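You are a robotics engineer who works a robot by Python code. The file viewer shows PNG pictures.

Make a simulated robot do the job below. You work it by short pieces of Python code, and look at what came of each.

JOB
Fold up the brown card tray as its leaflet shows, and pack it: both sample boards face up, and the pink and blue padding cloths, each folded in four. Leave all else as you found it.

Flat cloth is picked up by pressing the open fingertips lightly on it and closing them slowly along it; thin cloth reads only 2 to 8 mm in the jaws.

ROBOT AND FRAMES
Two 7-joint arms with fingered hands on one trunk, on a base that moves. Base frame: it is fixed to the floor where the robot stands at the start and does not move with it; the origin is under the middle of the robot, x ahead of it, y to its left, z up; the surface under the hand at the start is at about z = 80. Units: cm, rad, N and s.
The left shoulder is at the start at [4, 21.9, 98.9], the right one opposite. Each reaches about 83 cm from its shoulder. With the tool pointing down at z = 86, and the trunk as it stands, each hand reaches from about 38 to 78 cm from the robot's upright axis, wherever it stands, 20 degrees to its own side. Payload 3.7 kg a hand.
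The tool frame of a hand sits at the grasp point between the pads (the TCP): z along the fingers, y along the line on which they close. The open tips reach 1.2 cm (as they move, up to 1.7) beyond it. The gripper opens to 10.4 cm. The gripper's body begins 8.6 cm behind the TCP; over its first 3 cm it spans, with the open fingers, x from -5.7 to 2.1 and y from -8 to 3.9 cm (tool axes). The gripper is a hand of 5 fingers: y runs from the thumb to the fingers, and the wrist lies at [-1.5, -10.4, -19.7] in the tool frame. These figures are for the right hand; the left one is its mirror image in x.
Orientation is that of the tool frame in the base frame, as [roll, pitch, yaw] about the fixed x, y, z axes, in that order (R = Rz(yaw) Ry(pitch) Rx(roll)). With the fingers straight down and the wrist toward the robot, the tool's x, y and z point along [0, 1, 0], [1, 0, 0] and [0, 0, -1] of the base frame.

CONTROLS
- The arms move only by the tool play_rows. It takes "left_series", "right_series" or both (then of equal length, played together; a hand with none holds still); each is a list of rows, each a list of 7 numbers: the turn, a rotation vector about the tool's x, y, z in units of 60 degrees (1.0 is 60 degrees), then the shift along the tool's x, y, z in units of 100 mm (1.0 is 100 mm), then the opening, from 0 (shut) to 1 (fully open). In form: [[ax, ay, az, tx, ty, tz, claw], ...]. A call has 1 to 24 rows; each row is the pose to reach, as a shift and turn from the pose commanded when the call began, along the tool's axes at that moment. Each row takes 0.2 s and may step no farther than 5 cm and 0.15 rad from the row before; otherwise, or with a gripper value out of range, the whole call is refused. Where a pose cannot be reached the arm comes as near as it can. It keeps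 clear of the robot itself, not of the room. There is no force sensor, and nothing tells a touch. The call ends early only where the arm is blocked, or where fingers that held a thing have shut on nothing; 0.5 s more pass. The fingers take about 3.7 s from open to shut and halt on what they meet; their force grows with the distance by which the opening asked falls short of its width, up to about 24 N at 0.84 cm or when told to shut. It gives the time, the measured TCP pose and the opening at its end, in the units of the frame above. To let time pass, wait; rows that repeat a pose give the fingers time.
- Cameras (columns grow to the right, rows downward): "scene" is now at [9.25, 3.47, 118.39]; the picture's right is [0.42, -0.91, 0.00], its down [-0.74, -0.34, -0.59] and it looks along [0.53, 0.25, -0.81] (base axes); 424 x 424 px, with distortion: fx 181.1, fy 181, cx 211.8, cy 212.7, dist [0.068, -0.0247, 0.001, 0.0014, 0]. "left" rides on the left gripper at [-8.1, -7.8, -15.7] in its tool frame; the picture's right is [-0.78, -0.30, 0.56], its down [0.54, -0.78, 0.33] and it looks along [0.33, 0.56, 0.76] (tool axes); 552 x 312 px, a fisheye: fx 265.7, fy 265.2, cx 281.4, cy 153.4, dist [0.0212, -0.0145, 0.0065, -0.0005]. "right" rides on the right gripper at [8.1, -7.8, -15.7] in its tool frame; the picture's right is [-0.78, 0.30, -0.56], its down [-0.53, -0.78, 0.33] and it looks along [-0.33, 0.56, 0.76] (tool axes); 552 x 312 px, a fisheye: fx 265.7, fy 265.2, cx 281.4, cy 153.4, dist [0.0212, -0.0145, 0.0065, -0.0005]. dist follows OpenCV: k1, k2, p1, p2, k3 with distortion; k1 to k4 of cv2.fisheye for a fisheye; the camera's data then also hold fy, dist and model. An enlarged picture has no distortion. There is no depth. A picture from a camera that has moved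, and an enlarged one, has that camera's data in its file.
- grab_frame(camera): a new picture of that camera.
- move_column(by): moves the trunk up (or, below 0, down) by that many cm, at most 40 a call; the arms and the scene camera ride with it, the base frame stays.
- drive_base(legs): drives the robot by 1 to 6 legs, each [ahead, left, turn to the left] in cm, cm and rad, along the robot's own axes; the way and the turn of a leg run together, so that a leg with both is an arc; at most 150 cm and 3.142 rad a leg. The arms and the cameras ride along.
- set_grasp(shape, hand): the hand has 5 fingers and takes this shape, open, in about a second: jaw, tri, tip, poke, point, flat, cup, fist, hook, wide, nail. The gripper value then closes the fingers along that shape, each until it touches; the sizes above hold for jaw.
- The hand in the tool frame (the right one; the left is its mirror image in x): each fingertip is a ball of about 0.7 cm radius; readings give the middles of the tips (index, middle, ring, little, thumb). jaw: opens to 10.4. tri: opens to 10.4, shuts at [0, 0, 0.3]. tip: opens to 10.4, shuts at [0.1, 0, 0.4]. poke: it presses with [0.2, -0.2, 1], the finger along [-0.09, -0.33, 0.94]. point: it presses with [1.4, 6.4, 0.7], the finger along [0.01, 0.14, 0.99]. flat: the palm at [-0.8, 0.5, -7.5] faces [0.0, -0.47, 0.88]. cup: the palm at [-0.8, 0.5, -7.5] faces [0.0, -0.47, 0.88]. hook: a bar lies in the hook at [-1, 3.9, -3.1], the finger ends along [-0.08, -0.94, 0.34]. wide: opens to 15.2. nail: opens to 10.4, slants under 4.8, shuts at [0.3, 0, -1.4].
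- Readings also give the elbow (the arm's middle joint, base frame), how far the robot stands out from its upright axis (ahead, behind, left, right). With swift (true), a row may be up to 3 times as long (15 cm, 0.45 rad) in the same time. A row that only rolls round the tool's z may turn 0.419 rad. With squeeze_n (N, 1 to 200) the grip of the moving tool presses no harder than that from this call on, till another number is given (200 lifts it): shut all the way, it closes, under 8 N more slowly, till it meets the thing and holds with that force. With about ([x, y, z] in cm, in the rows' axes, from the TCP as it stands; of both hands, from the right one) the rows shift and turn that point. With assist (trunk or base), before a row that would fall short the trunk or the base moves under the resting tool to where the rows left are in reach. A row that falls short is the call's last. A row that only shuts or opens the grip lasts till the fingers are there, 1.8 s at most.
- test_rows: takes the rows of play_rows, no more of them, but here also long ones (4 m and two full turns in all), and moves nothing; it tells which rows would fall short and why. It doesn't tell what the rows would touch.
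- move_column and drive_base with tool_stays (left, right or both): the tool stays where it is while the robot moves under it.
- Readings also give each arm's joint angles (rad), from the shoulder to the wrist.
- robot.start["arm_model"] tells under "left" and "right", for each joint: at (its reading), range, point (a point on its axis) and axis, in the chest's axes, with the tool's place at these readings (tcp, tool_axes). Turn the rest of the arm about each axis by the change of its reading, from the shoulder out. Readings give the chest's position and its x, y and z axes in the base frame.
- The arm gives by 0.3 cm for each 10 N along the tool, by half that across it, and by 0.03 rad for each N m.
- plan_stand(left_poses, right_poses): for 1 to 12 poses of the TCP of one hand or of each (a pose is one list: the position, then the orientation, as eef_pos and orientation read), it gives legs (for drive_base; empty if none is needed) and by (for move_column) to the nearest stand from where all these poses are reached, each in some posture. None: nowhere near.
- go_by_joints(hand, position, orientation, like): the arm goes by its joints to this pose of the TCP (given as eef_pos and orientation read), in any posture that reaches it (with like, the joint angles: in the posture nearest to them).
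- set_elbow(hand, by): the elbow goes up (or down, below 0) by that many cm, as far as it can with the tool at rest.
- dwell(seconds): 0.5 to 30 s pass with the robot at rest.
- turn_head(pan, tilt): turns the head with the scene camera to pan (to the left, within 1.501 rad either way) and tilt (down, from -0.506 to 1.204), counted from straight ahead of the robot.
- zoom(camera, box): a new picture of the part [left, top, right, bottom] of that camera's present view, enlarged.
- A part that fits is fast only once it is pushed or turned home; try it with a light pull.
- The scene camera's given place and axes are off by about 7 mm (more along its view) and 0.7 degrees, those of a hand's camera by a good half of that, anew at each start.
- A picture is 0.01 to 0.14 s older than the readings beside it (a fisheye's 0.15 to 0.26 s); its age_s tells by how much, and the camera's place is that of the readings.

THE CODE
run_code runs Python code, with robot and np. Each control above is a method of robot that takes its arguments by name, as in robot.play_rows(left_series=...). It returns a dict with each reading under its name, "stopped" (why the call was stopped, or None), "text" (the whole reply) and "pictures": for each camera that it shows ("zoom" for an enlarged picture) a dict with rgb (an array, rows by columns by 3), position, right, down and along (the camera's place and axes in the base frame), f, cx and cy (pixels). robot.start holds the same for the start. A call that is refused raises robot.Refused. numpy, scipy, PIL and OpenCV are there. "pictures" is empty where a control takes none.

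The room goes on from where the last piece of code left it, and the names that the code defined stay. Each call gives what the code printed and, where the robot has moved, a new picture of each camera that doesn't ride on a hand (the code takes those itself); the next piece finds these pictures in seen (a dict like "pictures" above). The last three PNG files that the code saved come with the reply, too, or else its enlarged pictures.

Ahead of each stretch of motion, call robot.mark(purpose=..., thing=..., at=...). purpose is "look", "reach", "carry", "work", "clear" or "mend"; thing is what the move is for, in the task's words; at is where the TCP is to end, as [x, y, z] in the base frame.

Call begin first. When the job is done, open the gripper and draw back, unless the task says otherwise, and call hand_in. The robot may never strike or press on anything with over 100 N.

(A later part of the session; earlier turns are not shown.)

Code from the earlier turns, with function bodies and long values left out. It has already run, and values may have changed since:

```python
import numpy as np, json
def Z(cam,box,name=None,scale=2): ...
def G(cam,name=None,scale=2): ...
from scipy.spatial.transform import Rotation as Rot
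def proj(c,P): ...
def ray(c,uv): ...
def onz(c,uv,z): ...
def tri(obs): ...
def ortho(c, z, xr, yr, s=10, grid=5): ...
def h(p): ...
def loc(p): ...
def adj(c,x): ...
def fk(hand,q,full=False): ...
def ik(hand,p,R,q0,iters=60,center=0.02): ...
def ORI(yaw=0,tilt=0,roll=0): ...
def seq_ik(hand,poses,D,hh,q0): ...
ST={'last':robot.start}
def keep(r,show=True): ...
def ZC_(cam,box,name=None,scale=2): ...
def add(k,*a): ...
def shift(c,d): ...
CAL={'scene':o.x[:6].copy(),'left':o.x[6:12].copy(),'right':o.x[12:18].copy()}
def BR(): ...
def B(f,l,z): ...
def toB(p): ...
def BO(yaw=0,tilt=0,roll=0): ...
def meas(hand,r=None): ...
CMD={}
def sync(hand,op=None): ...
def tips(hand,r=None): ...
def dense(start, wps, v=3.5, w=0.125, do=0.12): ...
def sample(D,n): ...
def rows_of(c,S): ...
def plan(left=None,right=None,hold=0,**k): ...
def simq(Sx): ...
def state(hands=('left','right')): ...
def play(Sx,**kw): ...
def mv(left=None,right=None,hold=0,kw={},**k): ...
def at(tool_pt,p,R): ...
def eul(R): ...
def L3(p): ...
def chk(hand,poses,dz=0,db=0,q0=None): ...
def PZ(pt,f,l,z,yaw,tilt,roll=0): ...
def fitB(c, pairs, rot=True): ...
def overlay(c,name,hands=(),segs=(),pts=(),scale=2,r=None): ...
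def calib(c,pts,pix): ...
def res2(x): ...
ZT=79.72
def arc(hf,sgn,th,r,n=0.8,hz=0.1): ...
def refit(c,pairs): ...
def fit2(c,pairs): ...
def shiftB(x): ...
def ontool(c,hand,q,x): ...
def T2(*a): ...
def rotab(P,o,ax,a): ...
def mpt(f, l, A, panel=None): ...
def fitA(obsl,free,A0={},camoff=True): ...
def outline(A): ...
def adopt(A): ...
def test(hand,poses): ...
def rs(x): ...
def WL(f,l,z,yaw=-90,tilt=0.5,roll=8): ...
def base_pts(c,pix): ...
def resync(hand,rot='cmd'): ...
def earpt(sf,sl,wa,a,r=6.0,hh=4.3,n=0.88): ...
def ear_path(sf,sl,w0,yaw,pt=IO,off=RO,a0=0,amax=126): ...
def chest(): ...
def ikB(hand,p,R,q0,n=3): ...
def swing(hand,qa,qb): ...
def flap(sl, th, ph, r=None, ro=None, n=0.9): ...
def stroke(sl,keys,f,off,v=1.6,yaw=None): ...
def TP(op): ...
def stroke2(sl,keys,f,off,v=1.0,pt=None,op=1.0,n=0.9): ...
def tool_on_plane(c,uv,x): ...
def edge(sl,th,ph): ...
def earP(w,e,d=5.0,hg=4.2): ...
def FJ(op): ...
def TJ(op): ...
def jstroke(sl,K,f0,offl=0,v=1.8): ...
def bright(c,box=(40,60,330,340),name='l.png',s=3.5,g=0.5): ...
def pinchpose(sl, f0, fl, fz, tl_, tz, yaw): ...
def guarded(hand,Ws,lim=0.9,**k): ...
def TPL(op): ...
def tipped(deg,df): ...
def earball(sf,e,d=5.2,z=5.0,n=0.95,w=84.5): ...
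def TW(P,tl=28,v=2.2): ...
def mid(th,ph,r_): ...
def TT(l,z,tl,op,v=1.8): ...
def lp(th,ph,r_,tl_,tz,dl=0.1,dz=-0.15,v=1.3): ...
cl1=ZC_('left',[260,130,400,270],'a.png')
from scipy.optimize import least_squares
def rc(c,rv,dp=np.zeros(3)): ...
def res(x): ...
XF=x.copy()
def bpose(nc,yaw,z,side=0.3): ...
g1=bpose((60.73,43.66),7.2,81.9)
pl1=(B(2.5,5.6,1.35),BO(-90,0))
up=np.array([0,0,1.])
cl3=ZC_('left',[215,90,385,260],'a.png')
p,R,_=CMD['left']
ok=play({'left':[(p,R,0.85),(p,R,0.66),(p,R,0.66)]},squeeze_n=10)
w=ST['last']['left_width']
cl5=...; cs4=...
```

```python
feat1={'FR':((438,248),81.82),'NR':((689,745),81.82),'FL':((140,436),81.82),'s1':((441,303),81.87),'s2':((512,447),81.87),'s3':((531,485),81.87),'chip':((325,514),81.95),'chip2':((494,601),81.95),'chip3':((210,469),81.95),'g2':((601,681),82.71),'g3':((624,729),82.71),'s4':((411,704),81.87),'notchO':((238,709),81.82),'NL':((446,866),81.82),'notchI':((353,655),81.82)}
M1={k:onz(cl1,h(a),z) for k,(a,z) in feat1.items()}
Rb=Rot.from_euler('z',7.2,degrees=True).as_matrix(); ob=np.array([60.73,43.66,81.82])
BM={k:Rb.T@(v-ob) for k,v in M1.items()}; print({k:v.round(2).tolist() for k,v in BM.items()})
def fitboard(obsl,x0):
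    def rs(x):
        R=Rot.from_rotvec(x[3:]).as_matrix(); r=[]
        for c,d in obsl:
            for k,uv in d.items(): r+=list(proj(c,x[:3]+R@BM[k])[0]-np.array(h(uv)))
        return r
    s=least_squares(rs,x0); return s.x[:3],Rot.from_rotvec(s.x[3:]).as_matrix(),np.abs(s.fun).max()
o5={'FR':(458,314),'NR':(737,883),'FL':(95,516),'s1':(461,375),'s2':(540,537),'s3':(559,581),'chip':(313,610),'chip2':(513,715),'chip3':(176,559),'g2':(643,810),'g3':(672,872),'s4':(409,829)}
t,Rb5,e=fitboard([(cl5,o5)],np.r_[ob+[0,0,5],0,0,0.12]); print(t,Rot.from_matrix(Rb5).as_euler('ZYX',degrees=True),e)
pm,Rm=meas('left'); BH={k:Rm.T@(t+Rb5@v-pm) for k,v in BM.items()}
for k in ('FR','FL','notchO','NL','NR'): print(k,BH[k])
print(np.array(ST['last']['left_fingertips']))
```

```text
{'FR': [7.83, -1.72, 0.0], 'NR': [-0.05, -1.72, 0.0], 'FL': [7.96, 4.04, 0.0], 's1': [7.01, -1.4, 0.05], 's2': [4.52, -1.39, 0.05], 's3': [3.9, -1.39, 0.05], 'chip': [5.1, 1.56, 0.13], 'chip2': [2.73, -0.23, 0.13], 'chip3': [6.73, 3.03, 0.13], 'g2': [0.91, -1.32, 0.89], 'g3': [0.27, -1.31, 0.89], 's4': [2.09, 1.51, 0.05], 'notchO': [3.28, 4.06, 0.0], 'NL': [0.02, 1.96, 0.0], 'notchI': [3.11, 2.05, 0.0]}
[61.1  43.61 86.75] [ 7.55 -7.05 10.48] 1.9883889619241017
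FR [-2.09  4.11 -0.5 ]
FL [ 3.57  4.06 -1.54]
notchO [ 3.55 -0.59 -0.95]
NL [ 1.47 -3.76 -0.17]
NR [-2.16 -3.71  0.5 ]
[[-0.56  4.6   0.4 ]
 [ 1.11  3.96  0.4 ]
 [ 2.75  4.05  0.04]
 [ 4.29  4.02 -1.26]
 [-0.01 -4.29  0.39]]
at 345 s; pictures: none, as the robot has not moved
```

```python
p,R,_=CMD['left']
W=[(np.array([61.5,42.0,90.3]),ORI(-5,0),0.66),(B(5,14,11.0),BO(-65,0),0.66),(B(2.5,5.6,9.6),BO(-90,0),0.66)]
Sx=plan(left=W); simq(Sx)
ok=play(Sx); state(('left',))
cl6=adj(G('left'),CAL['left'])
rim=[(B(9,12.05,6.9),B(9,-12.05,6.9)),(B(-9,12.05,6.9),B(-9,-12.05,6.9)),(B(9,12.05,6.9),B(-9,12.05,6.9)),(B(9,-12.05,6.9),B(-9,-12.05,6.9)),(B(9,12.05,.16),B(9,-12.05,.16)),(B(9,12.05,.16),B(-9,12.05,.16)),(B(9,-12.05,.16),B(-9,-12.05,.16)),(B(-9,12.05,.16),B(-9,-12.05,.16))]
overlay(cl6,'a.png',hands=('left',),segs=rim)
cs=ZC_('scene',[155,175,260,280]); overlay(cs,'b.png',hands=('left',),segs=rim)
```

```text
left 17 min margin 0.77 at 0 [ 1.1   0.5  -1.14  1.35  1.58 -1.18 -0.82]
left t 349.2 B [2.57 5.61 9.63] dev [0.07 0.01 0.03] rot [-0.09  0.17  0.25] w 7.31 q [ 1.09  0.5  -1.13  1.35  1.58 -1.19 -0.81]
   tips tool [[-0.56, 4.6, 0.4], [1.11, 3.96, 0.4], [2.68, 3.91, -0.03], [-0.07, -4.27, 0.29]] B [[2.03, 1.01, 9.24], [3.7, 1.66, 9.23], [2.48, 9.88, 9.33]]
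at 349 s; pictures: scene, a.png, b.png
```

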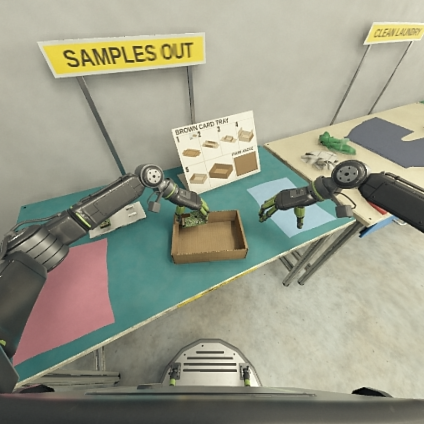

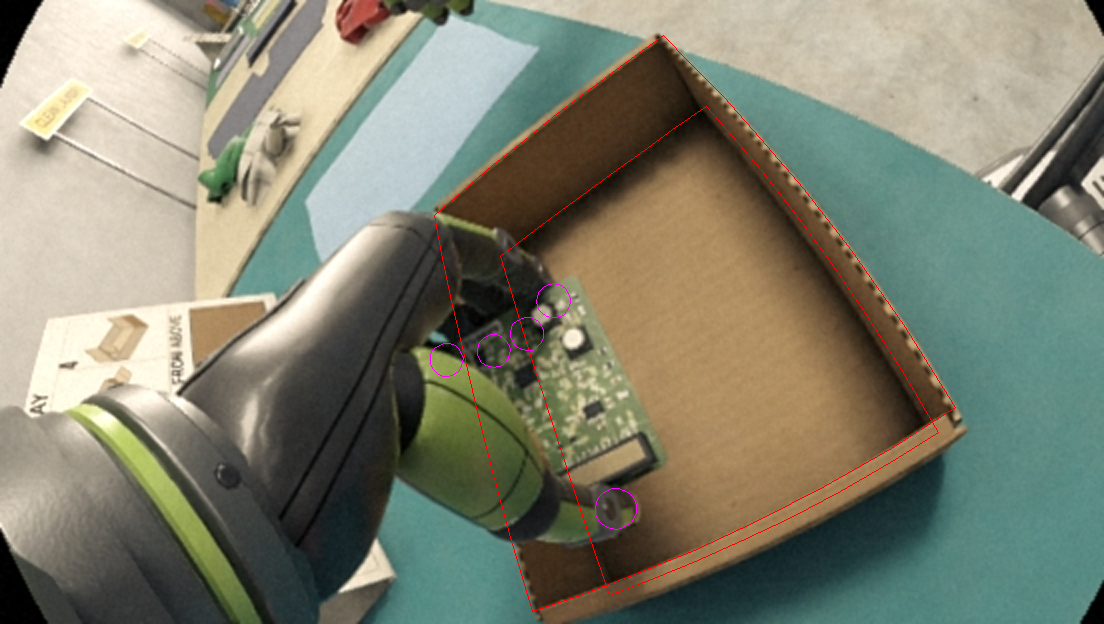

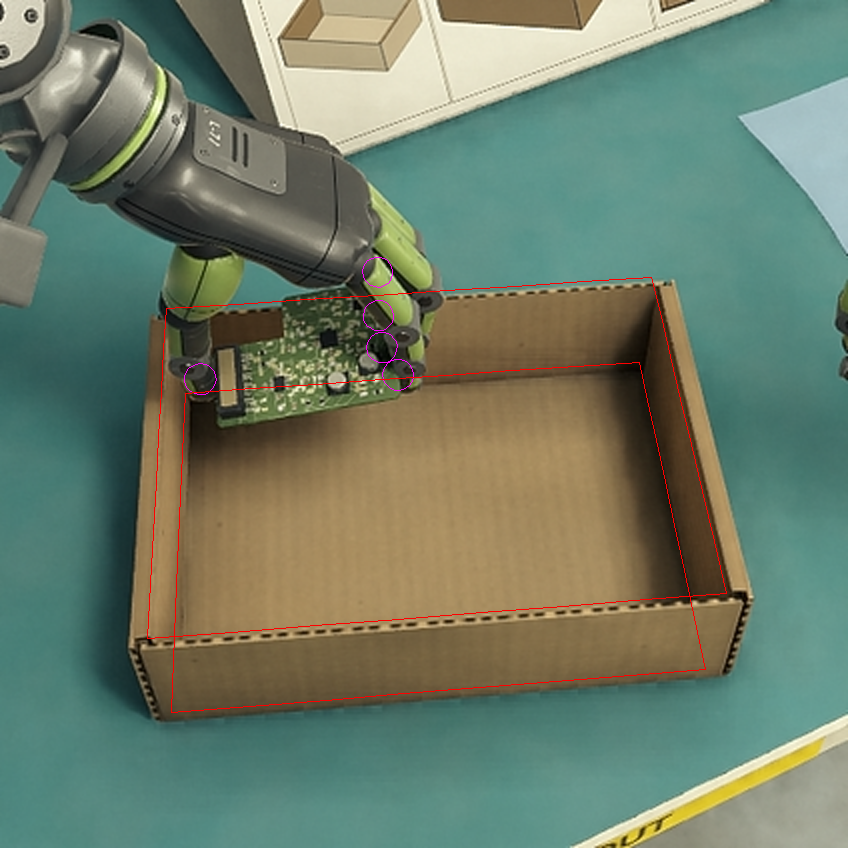

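```python
R=BO(-90,0); pl1=(B(2.4,5.3,1.3),R)
ok=mv(left=[(B(2.4,5.3,3.2),R,0.66,2.5),(pl1[0],R,0.66,1.0)])
cl=ZC_('left',[215,90,385,260],'a.png')
if ok:
    robot.mark(purpose='clear',thing='sample board 1',at=[float(a) for a in B(2.4,5.3,9.6)])
    play({'left':[(pl1[0],R,o) for o in (0.72,0.76,0.80,0.84,0.88,0.91)]}); state(('left',))
    cl=ZC_('left',[215,90,385,260],'b.png')
    cs=ZC_('scene',[160,195,230,265],'c.png')
```

```text
left t 351.2 B [2.48 5.37 1.36] dev [0.08 0.07 0.06] rot [-0.09  0.17  0.25] w 7.31 q [ 0.97  0.44 -1.14  1.21  1.54 -1.08 -0.96]
   tips tool [[-0.56, 4.6, 0.4], [1.11, 3.96, 0.4], [2.68, 3.91, -0.03], [-0.07, -4.27, 0.29]] B [[1.94, 0.77, 0.97], [3.61, 1.42, 0.96], [2.39, 9.64, 1.06]]
left t 353.1 B [2.46 5.37 1.35] dev [0.06 0.07 0.05] rot [-0.09  0.17  0.25] w 9.57 q [ 0.97  0.44 -1.14  1.21  1.54 -1.08 -0.96]
   tips tool [[-0.66, 5.57, 0.37], [1.04, 5.36, 0.43], [2.73, 5.41, 0.09], [0.03, -5.49, 0.38]] B [[1.83, -0.21, 0.99], [3.52, 0.01, 0.93], [2.47, 10.85, 0.96]]
at 353 s; pictures: scene, a.png, b.png, c.png
```

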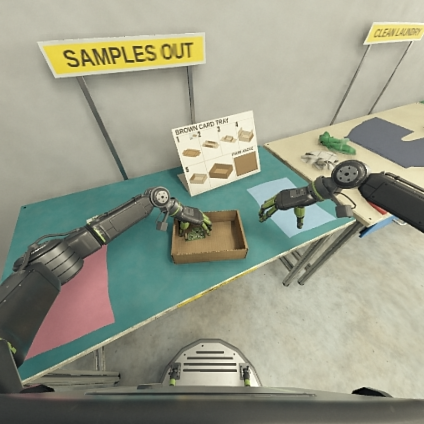

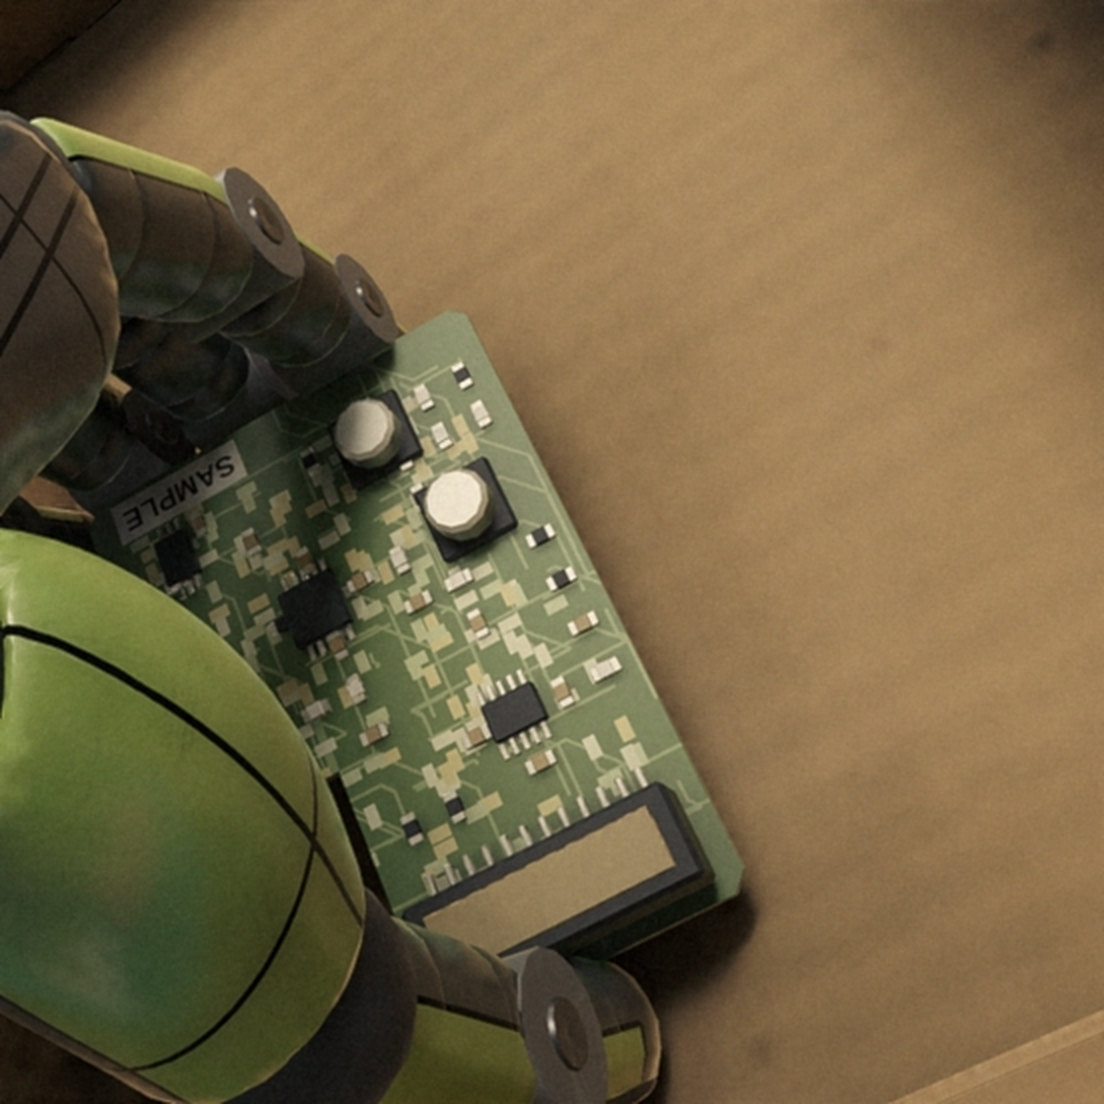

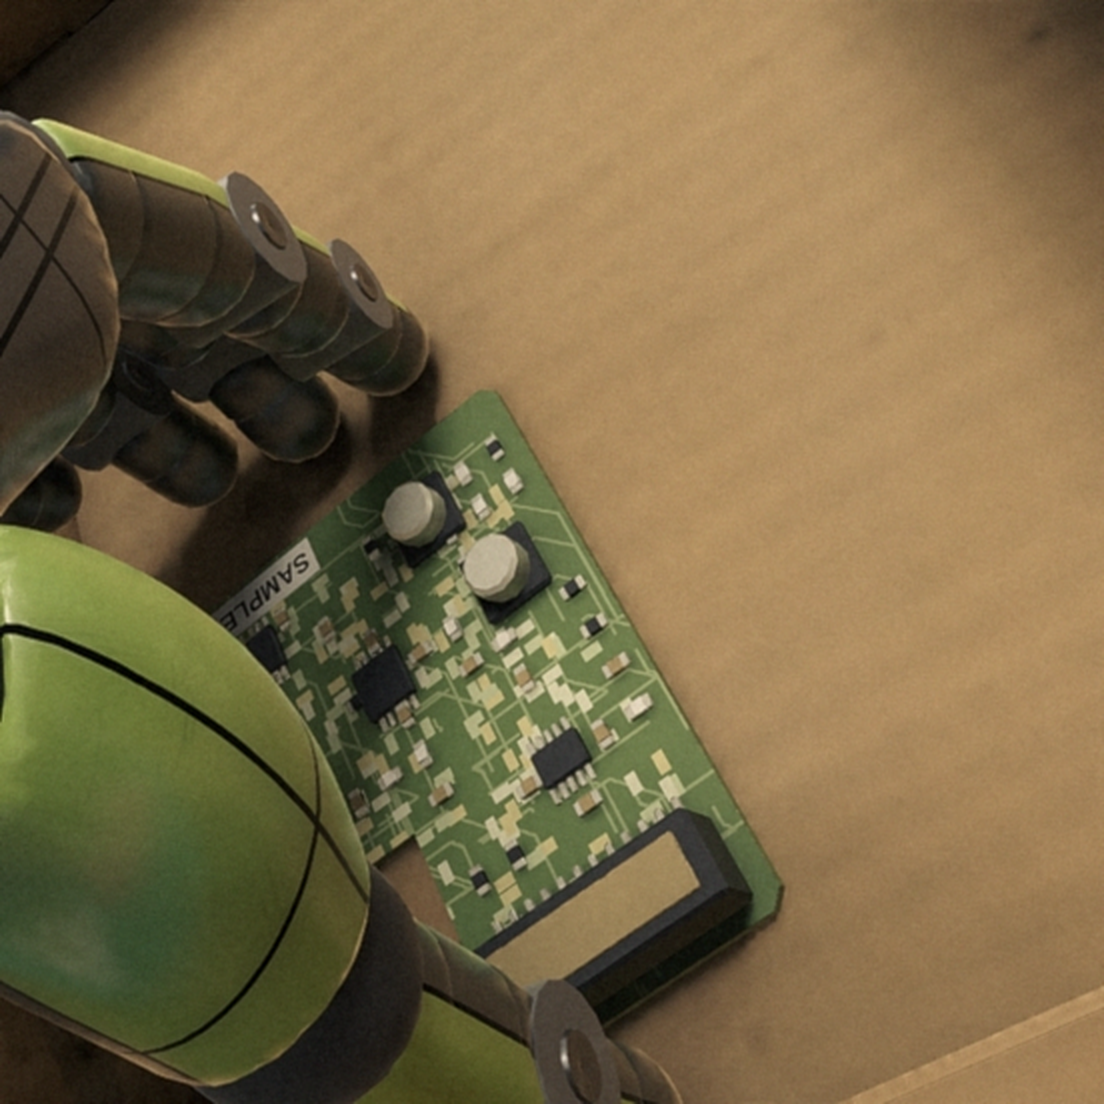

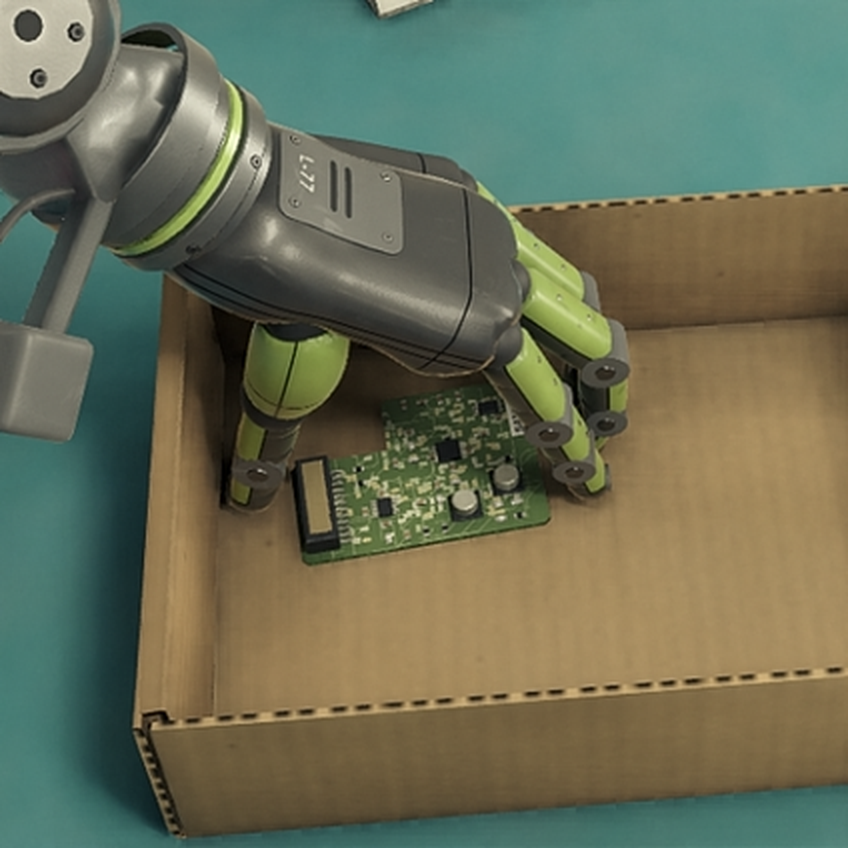

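```python
R=BO(-90,0); g2=bpose((59.38,54.65),7.0,82.05)
ok=play(plan(left=[(B(2.4,4.9,4.0),R,0.91,1.8),(B(2.4,4.9,9.3),R,0.91)]))
robot.mark(purpose='reach',thing='sample board 2',at=[float(a) for a in g2[0]])
W=[(B(3,14,11.0),BO(-70,0),0.91),(g2[0]+np.array([-3,-3,8.]),ORI(-8,0),0.93),(g2[0]+3.6*up,g2[1],0.95)]
Sx=plan(left=W); simq(Sx)
if ok: ok=play(Sx); state(('left',))
cl7=ZC_('left',[235,110,405,280],'a.png')
```

```text
left 17 min margin 0.83 at 8 [ 0.89  0.97 -0.99  1.33  0.7  -1.06  0.97]
left t 358.7 B [11.72 43.1   5.93] dev [0.04 0.06 0.  ] rot [-0.06  0.39  0.  ] w 9.77 q [ 0.9   0.97 -1.    1.34  0.7  -1.08  0.97]
   tips tool [[-0.66, 5.57, 0.37], [1.12, 5.61, 0.42], [2.67, 5.7, 0.05], [0.01, -5.84, 0.19]] B [[17.03, 44.9, 5.52], [16.3, 46.52, 5.48], [6.44, 40.6, 5.78]]
at 359 s; pictures: scene, a.png
```

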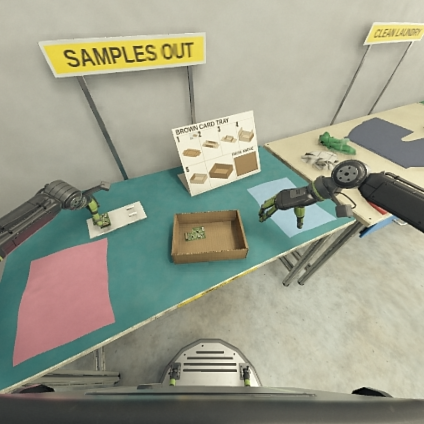

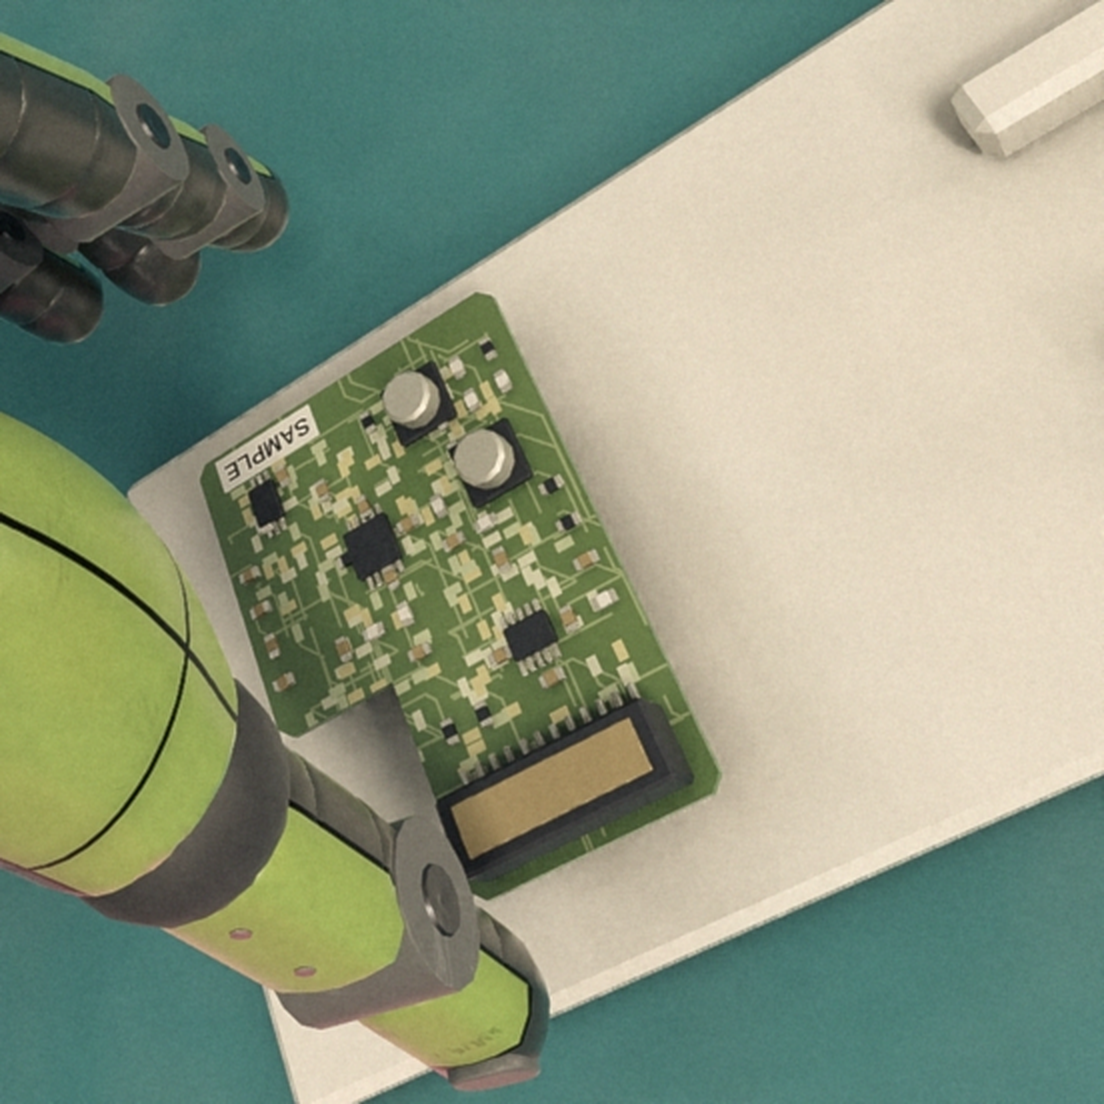

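```python
o7={'FR':(484,295),'NR':(717,784),'FL':(205,470),'s1':(487,348),'s2':(550,486),'s3':(568,523),'chip':(372,548),'chip2':(531,635),'chip3':(266,503),'g2':(631,717),'g3':(653,768),'s4':(449,731),'notchI':(392,686)}
t,Rb7,e=fitboard([(cl7,o7)],np.r_[59.4,54.6,81.8,0,0,0.12]); yb=Rot.from_matrix(Rb7).as_euler('ZYX',degrees=True); print(t,yb,e)
nr=onz(cl7,h(o7['NR']),81.82); fr=onz(cl7,h(o7['FR']),81.82); fl=onz(cl7,h(o7['FL']),81.82); print(nr,fr,fl)
yaw=np.degrees(np.arctan2(*(fr-nr)[[1,0]])); a=np.radians(yaw); nc=nr+np.array([[np.cos(a),-np.sin(a),0],[np.sin(a),np.cos(a),0],[0,0,1]])@[0.05,1.72,0]; print(yaw,nc)
g2=bpose(nc,yaw,82.05,side=0.45); print(g2[0])
assert np.linalg.norm(g2[0][:2]-CMD['left'][0][:2])<0.8
ok=mv(left=[(g2[0]+1.5*up,g2[1],0.95,1.5),(g2[0],g2[1],0.95,1.0)])
p,R,_=CMD['left']
ok=ok and play({'left':[(p,R,0.85),(p,R,0.68),(p,R,0.68)]},squeeze_n=7); state(('left',))
w=ST['last']['left_width']
cl4=ZC_('left',[215,90,385,260],'a.png')
pl2=(B(-5.2,5.3,1.3),BO(-90,0))
if ok and 7.3<w<8.6:
    robot.mark(purpose='carry',thing='sample board 2',at=[float(a) for a in pl2[0]])
    mv(left=[(p+1.5*up,R,0.68,0.8),(p+5*up,R,0.68,1.8)])
    cl5=ZC_('left',[215,90,385,260],'b.png')
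```

```text
[59.32 54.37 82.01] [7.31 0.64 0.22] 1.2775698476399384
[59.51 52.72 81.82] [67.37 53.71 81.82] [66.76 59.44 81.82]
7.192953302374614 [59.34 54.43 81.82]
[63.26 55.38 82.05]
left t 359.7 B [11.65 43.02  2.37] dev [0.01 0.06 0.04] rot [-0.06  0.39 -0.19] w 9.77 q [ 0.85  0.93 -1.01  1.28  0.66 -1.    0.99]
   tips tool [[-0.66, 5.57, 0.37], [1.12, 5.61, 0.42], [2.67, 5.7, 0.05], [0.01, -5.84, 0.19]] B [[16.96, 44.82, 1.96], [16.23, 46.45, 1.92], [6.37, 40.52, 2.22]]
left t 362.0 B [11.62 42.97  2.33] dev [-0.02  0.    0.  ] rot [-0.06  0.39 -0.19] w 7.86 q [ 0.85  0.93 -1.01  1.28  0.66 -1.    0.99]
   tips tool [[-0.66, 4.76, 0.5], [1.07, 4.7, 0.43], [2.72, 4.68, -0.04], [0.04, -4.47, 0.28]] B [[16.2, 44.42, 1.8], [15.4, 45.96, 1.87], [7.57, 41.09, 2.08]]
left t 363.2 B [11.62 43.05  7.31] dev [-0.02  0.08 -0.02] rot [-0.06  0.39 -0.13] w 7.83 q [ 0.93  0.98 -1.    1.37  0.72 -1.1   0.97]
   tips tool [[-0.66, 4.76, 0.5], [1.07, 4.7, 0.43], [2.81, 4.75, -0.02], [0.04, -4.47, 0.28]] B [[16.2, 44.5, 6.78], [15.4, 46.04, 6.85], [7.57, 41.16, 7.06]]
at 363 s; pictures: scene, a.png, b.png
```

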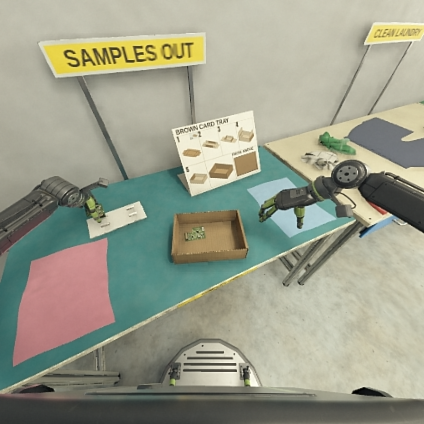

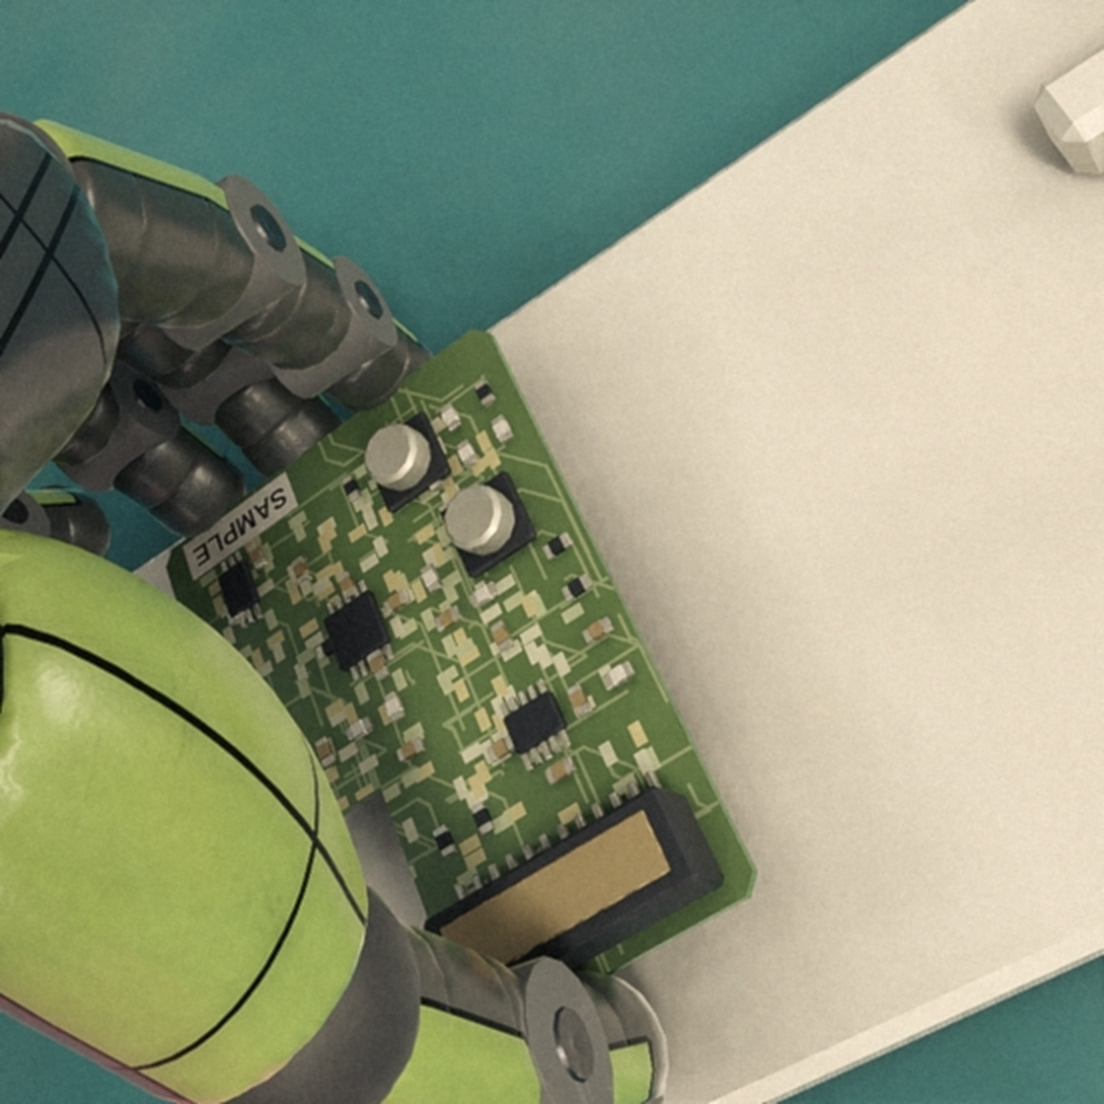

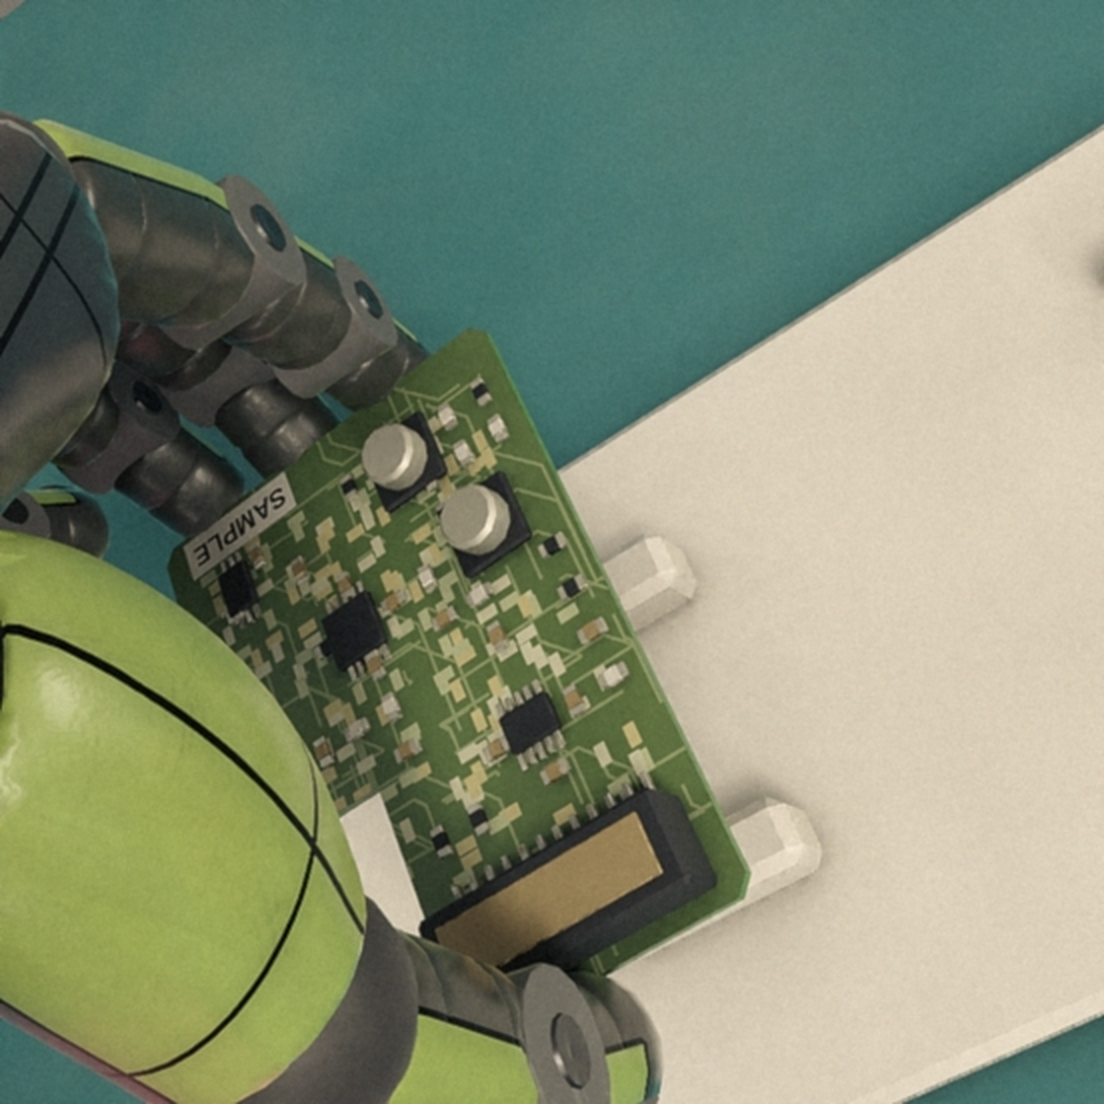

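```python
R=BO(-90,0); pl2=(B(-5.1,5.4,1.3),R)
W=[(np.array([58.5,50.0,90.5]),ORI(-8,0),0.68),(B(-2.5,15,11.2),BO(-68,0),0.68),(B(-5.1,5.4,9.6),R,0.68),(B(-5.1,5.4,3.2),R,0.68,2.5),(pl2[0],R,0.68,1.0)]
Sx=plan(left=W); simq(Sx)
ok=play(Sx); state(('left',))
cl=ZC_('left',[215,90,385,260],'a.png')
if ok and 7.3<ST['last']['left_width']<8.4:
    robot.mark(purpose='clear',thing='sample board 2',at=[float(a) for a in B(-5.1,5.0,9.6)])
    play({'left':[(pl2[0],R,o) for o in (0.76,0.80,0.84,0.88)]}); state(('left',))
    cl=ZC_('left',[215,90,385,260],'b.png')
    cs=ZC_('scene',[160,200,230,270],'c.png')
```

```text
left 21 min margin 0.64 at 10 [ 0.89  0.59 -1.21  1.58  1.43 -1.   -0.72]
STOPPED stopped in row 6 (left hand): the held thing left the tool; the commanded pose is now the measured one
t: 364.6
left_eef_pos: [54.12, 45.81, 90.68]
left_orientation: [-3.135, -0.003, 1.087]
left_width: 7.02
left_shape: jaw
left_fingertips: [[-0.6, 4.2, 0.36], [1.03, 4.19, 0.43], [2.73, 4.28, 0.02], [4.21, 4.35, -1.23], [-0.02, -4.28, 0.27]]
left_joint angles: [0.934, 1.082, -1.035, 1.751, 0.93, -1.033, 0.613]
left_elbow: [28.01, 75.59, 110.91]
right_eef_pos: [26.79, -2.85, 94.19]
right_orientation: [-3.138, -0.004, 2.475]
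right_width: 9.86
right_shape: jaw
right_fingertips: [[0.51, 5.82, 0.33], [-1.15, 5.89, 0.41], [-2.7, 5.92, -0.03], [-4.51, 5.68, -1.89], [-0.08, -5.86, 0.23]]
right_joint angles: [1.244, 1.031, -1.306, 1.634, 1.873, -1.103, -0.848]
right_elbow: [-7.79, -14.87, 114.6]
left joints allow a turn about the tool's z of: [2.269, -2.967]
trunk travel left (down, up): [-43.6, 3.6]
robot x, y, heading: [-7.77, 37.87, -0.416]
stands out: [61.0, 32.0, 56.0, 55.0]
chest position: [-7.74, 37.55, 119.81]
chest axes: [[0.9166, -0.3998, -0.0021], [0.3998, 0.9166, 0.0], [0.0019, -0.0008, 1.0]]
head pan, tilt: [0.002, 0.848]
stopped in row 6 (left hand): the held thing left the tool; the commanded pose is now the measured one
left t 364.6 B [ 6.01 31.   10.96] dev [0. 0. 0.] rot [0. 0. 0.] w 7.02 q [ 0.93  1.08 -1.03  1.75  0.93 -1.03  0.61]
   tips tool [[-0.6, 4.2, 0.36], [1.03, 4.19, 0.43], [2.73, 4.28, 0.02], [-0.02, -4.28, 0.27]] B [[10.05, 29.73, 10.57], [10.3, 31.34, 10.51], [1.78, 31.67, 10.72]]
at 365 s; pictures: scene, a.png
```

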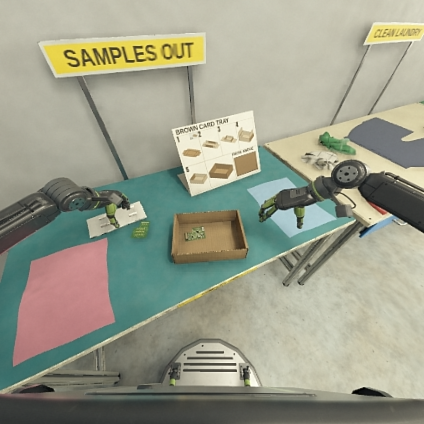

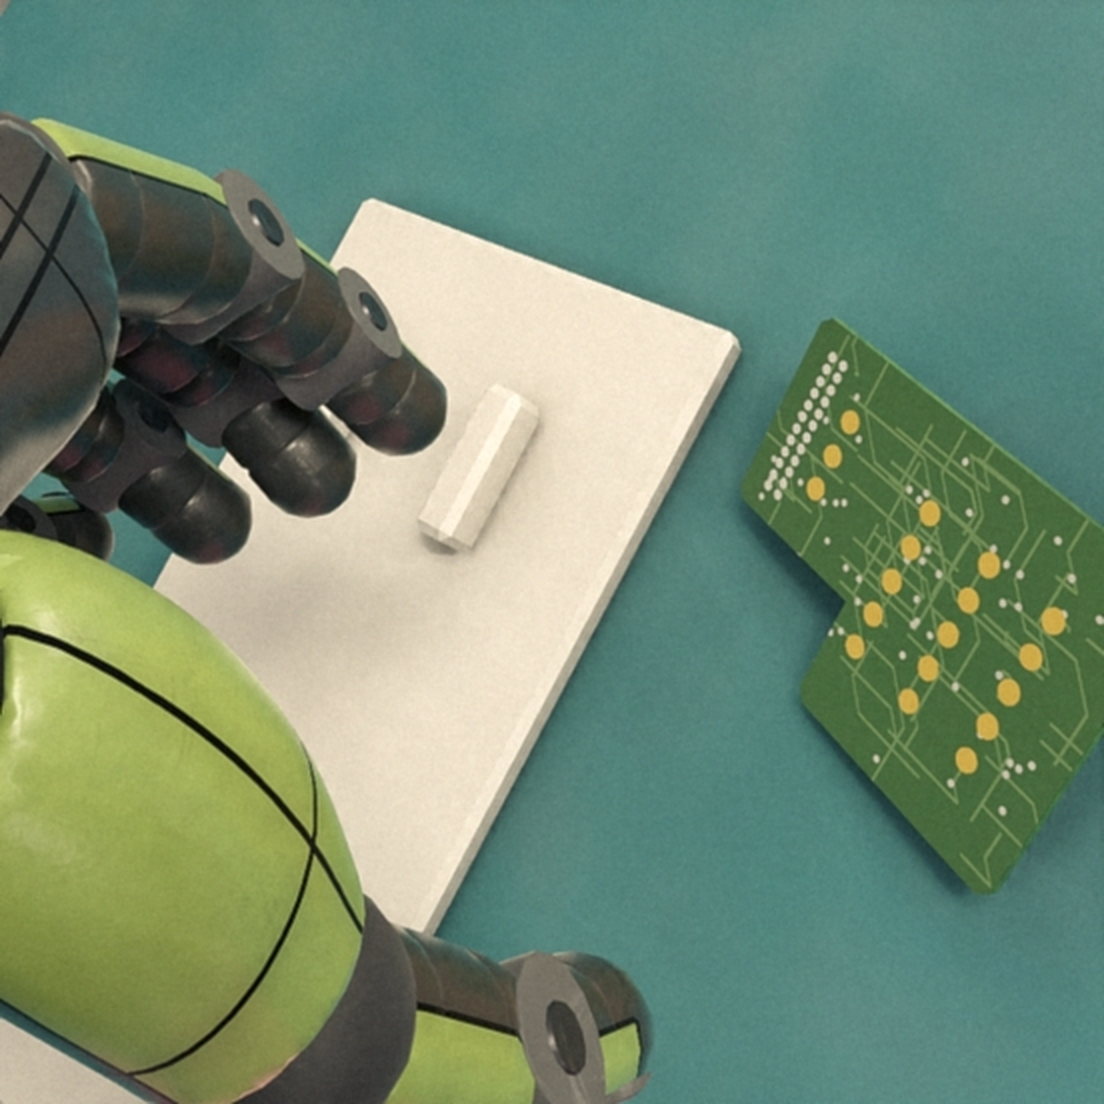

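```python
cl8=ZC_('left',[305,120,425,240],'a.png')
cs8=ZC_('scene',[122,212,158,248],'b.png')
cs9=ZC_('scene',[165,205,225,265],'c.png')
print(cl8['position'])
```

```text
[ 43.34  42.32 106.68]
at 365 s; pictures: a.png, b.png, c.png
```

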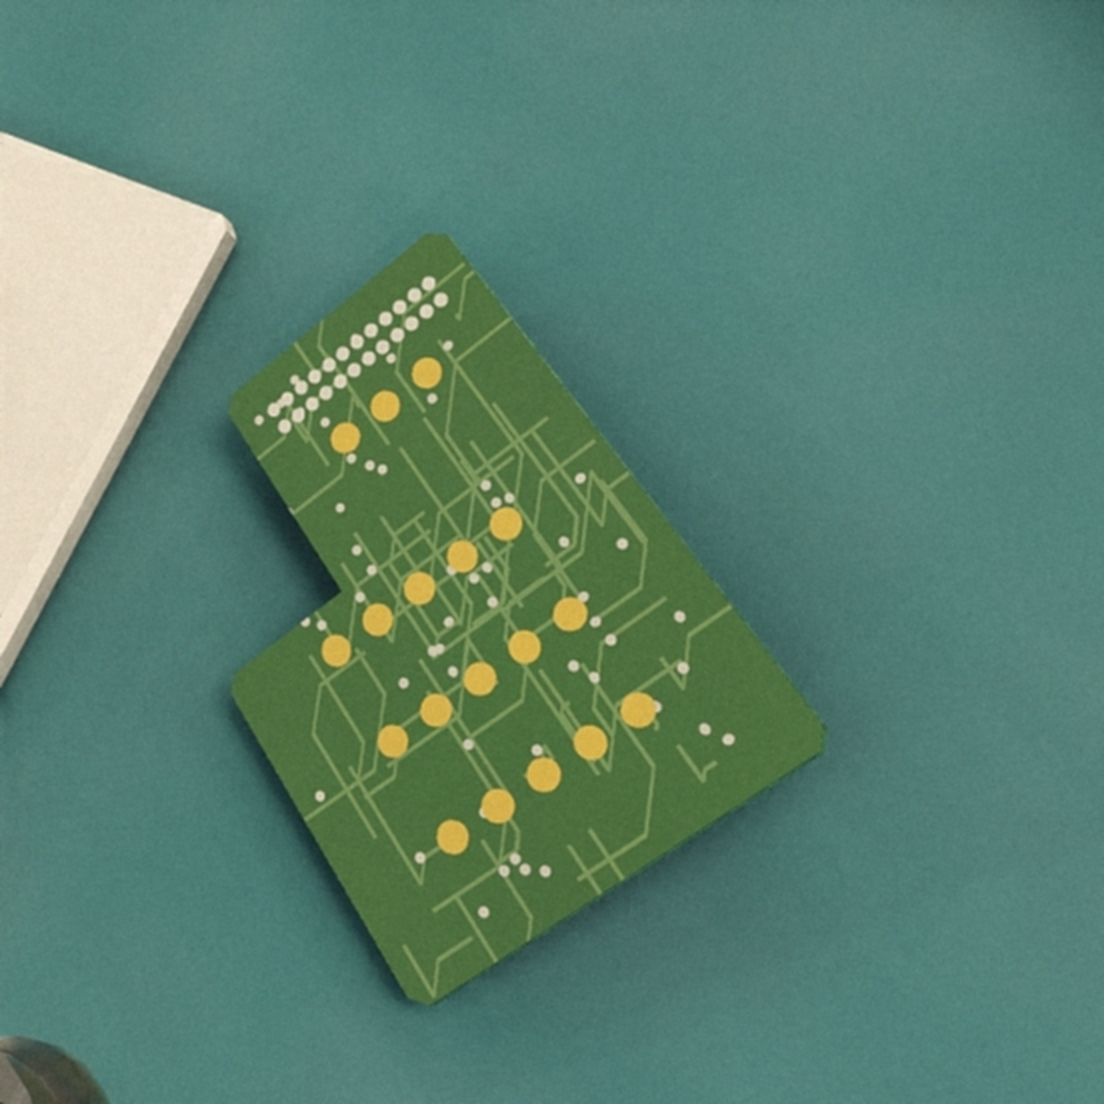

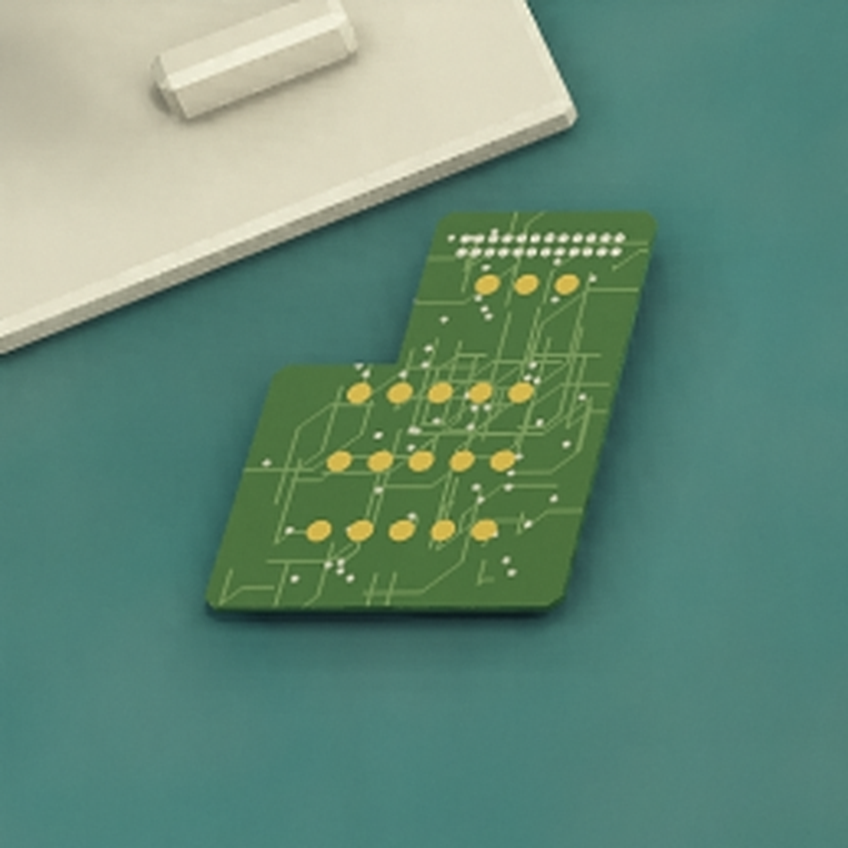

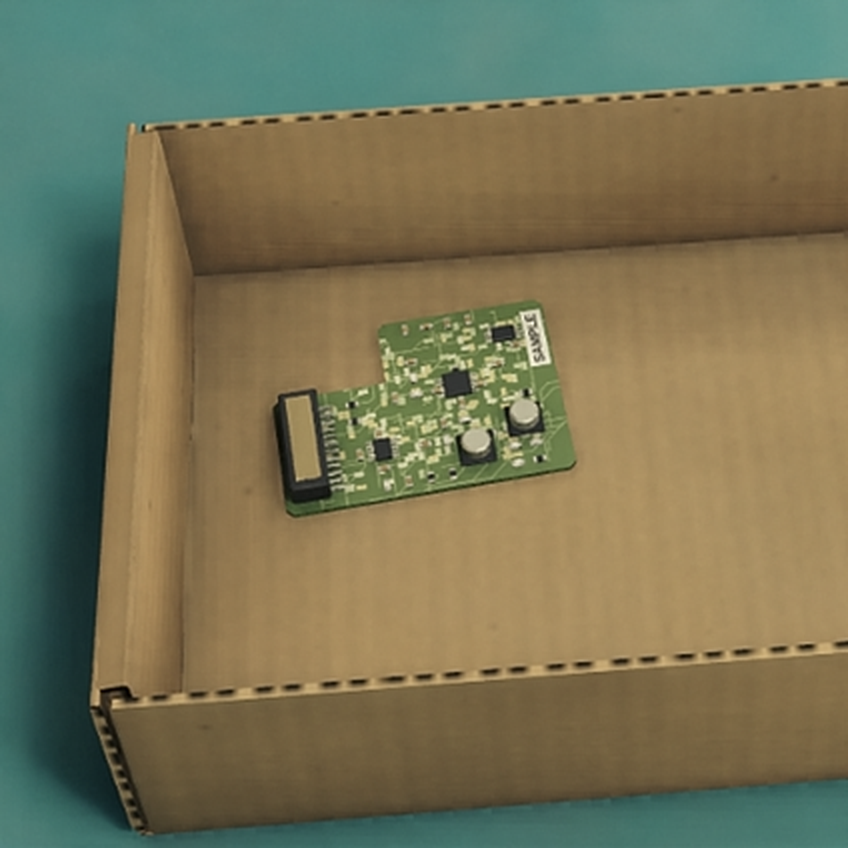

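```python
for k in ('FR','NR','FL','NL','notchO','notchI'): BM['u'+k]=BM[k]+[0,0,-0.16]
ol={'uNR':(438,235),'uNL':(231,404),'unotchI':(341,593),'unotchO':(233,685),'uFL':(421,1002),'uFR':(824,738)}
os_={'uNR':(652,216),'uNL':(440,215),'unotchI':(399,365),'unotchO':(276,368),'uFL':(210,602),'uFR':(560,600)}
cs8c=rc(cs8,XF[6:9],XF[9:12])
x0=np.r_[57,35,80.6,Rot.from_euler('ZY',[-25,180],degrees=True).as_rotvec()]
for ob_ in ([(cl8,ol)],[(cs8c,os_)],[(cl8,ol),(cs8c,os_)]):
    t,Rq,e=fitboard(ob_,x0); print(t,Rq[:,0],Rq[:,2],e,[ (t+Rq@BM[k]).round(2).tolist() for k in ol])
for k in ol: print(k,tri([(cl8,h(ol[k])),(cs8c,h(os_[k]))]),onz(cl8,h(ol[k]),80.65))
print('plate',tri([(cl8,h((229,226))),(cs8c,h((572,113)))]),onz(cl8,h((229,226)),80.29),onz(cl8,h((0,675)),80.29))
for k,uv in {'NR':(291,511),'FR':(573,463),'FL':(539,301),'notchO':(379,328),'floor FLc':(194,275),'floor far':(846,233)}.items(): print(k,toB(onz(cs9,h(uv),ZT+(0.16 if 'floor' in k else 0.32))))
```

```text
[57.09 39.73 80.68] [-0.92  0.39 -0.05] [ 0.01 -0.09 -1.  ] 1.7648409864905261 [[56.46, 38.15, 80.98], [57.84, 41.55, 80.69], [55.02, 42.83, 80.54], [55.66, 44.74, 80.37], [51.34, 46.53, 80.15], [49.21, 41.21, 80.62]]
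[57.16 39.71 80.47] [-0.92  0.38 -0.04] [ 0.06  0.03 -1.  ] 1.6854133782636893 [[56.55, 38.1, 80.55], [57.88, 41.53, 80.72], [55.06, 42.79, 80.58], [55.66, 44.71, 80.67], [51.33, 46.46, 80.46], [49.27, 41.09, 80.2]]
[57.14 39.73 80.53] [-0.92  0.38 -0.05] [ 0.05 -0.01 -1.  ] 3.4846638148941054 [[56.52, 38.12, 80.68], [57.86, 41.55, 80.7], [55.04, 42.81, 80.56], [55.66, 44.73, 80.56], [51.33, 46.5, 80.34], [49.25, 41.13, 80.3]]
uNR (array([56.79, 38.07, 80.32]), array([0.04, 0.04])) [56.65 38.09 80.65]
uNL (array([57.7 , 41.52, 80.95]), array([0.02, 0.02])) [57.86 41.53 80.65]
unotchI (array([55.07, 42.83, 80.43]), array([0.05, 0.05])) [54.96 42.88 80.65]
unotchO (array([55.3 , 44.65, 81.1 ]), array([0.01, 0.01])) [55.5  44.7  80.65]
uFL (array([51.23, 46.44, 80.61]), array([0.02, 0.02])) [51.22 46.45 80.65]
uFR (array([49.31, 41.14, 80.14]), array([0.03, 0.03])) [49.19 41.2  80.65]
plate (array([60.17, 39.14, 79.72]), array([0.13, 0.13])) [59.71 39.31 80.29] [58.77 46.64 80.29]
NR [-0.23  8.83  0.32]
FR [0.67 0.92 0.32]
FL [6.44 1.55 0.32]
notchO [5.86 6.29 0.32]
floor FLc [ 8.42 11.79  0.16]
floor far [ 8.33 -7.89  0.16]
at 365 s; pictures: none, as the robot has not moved
```

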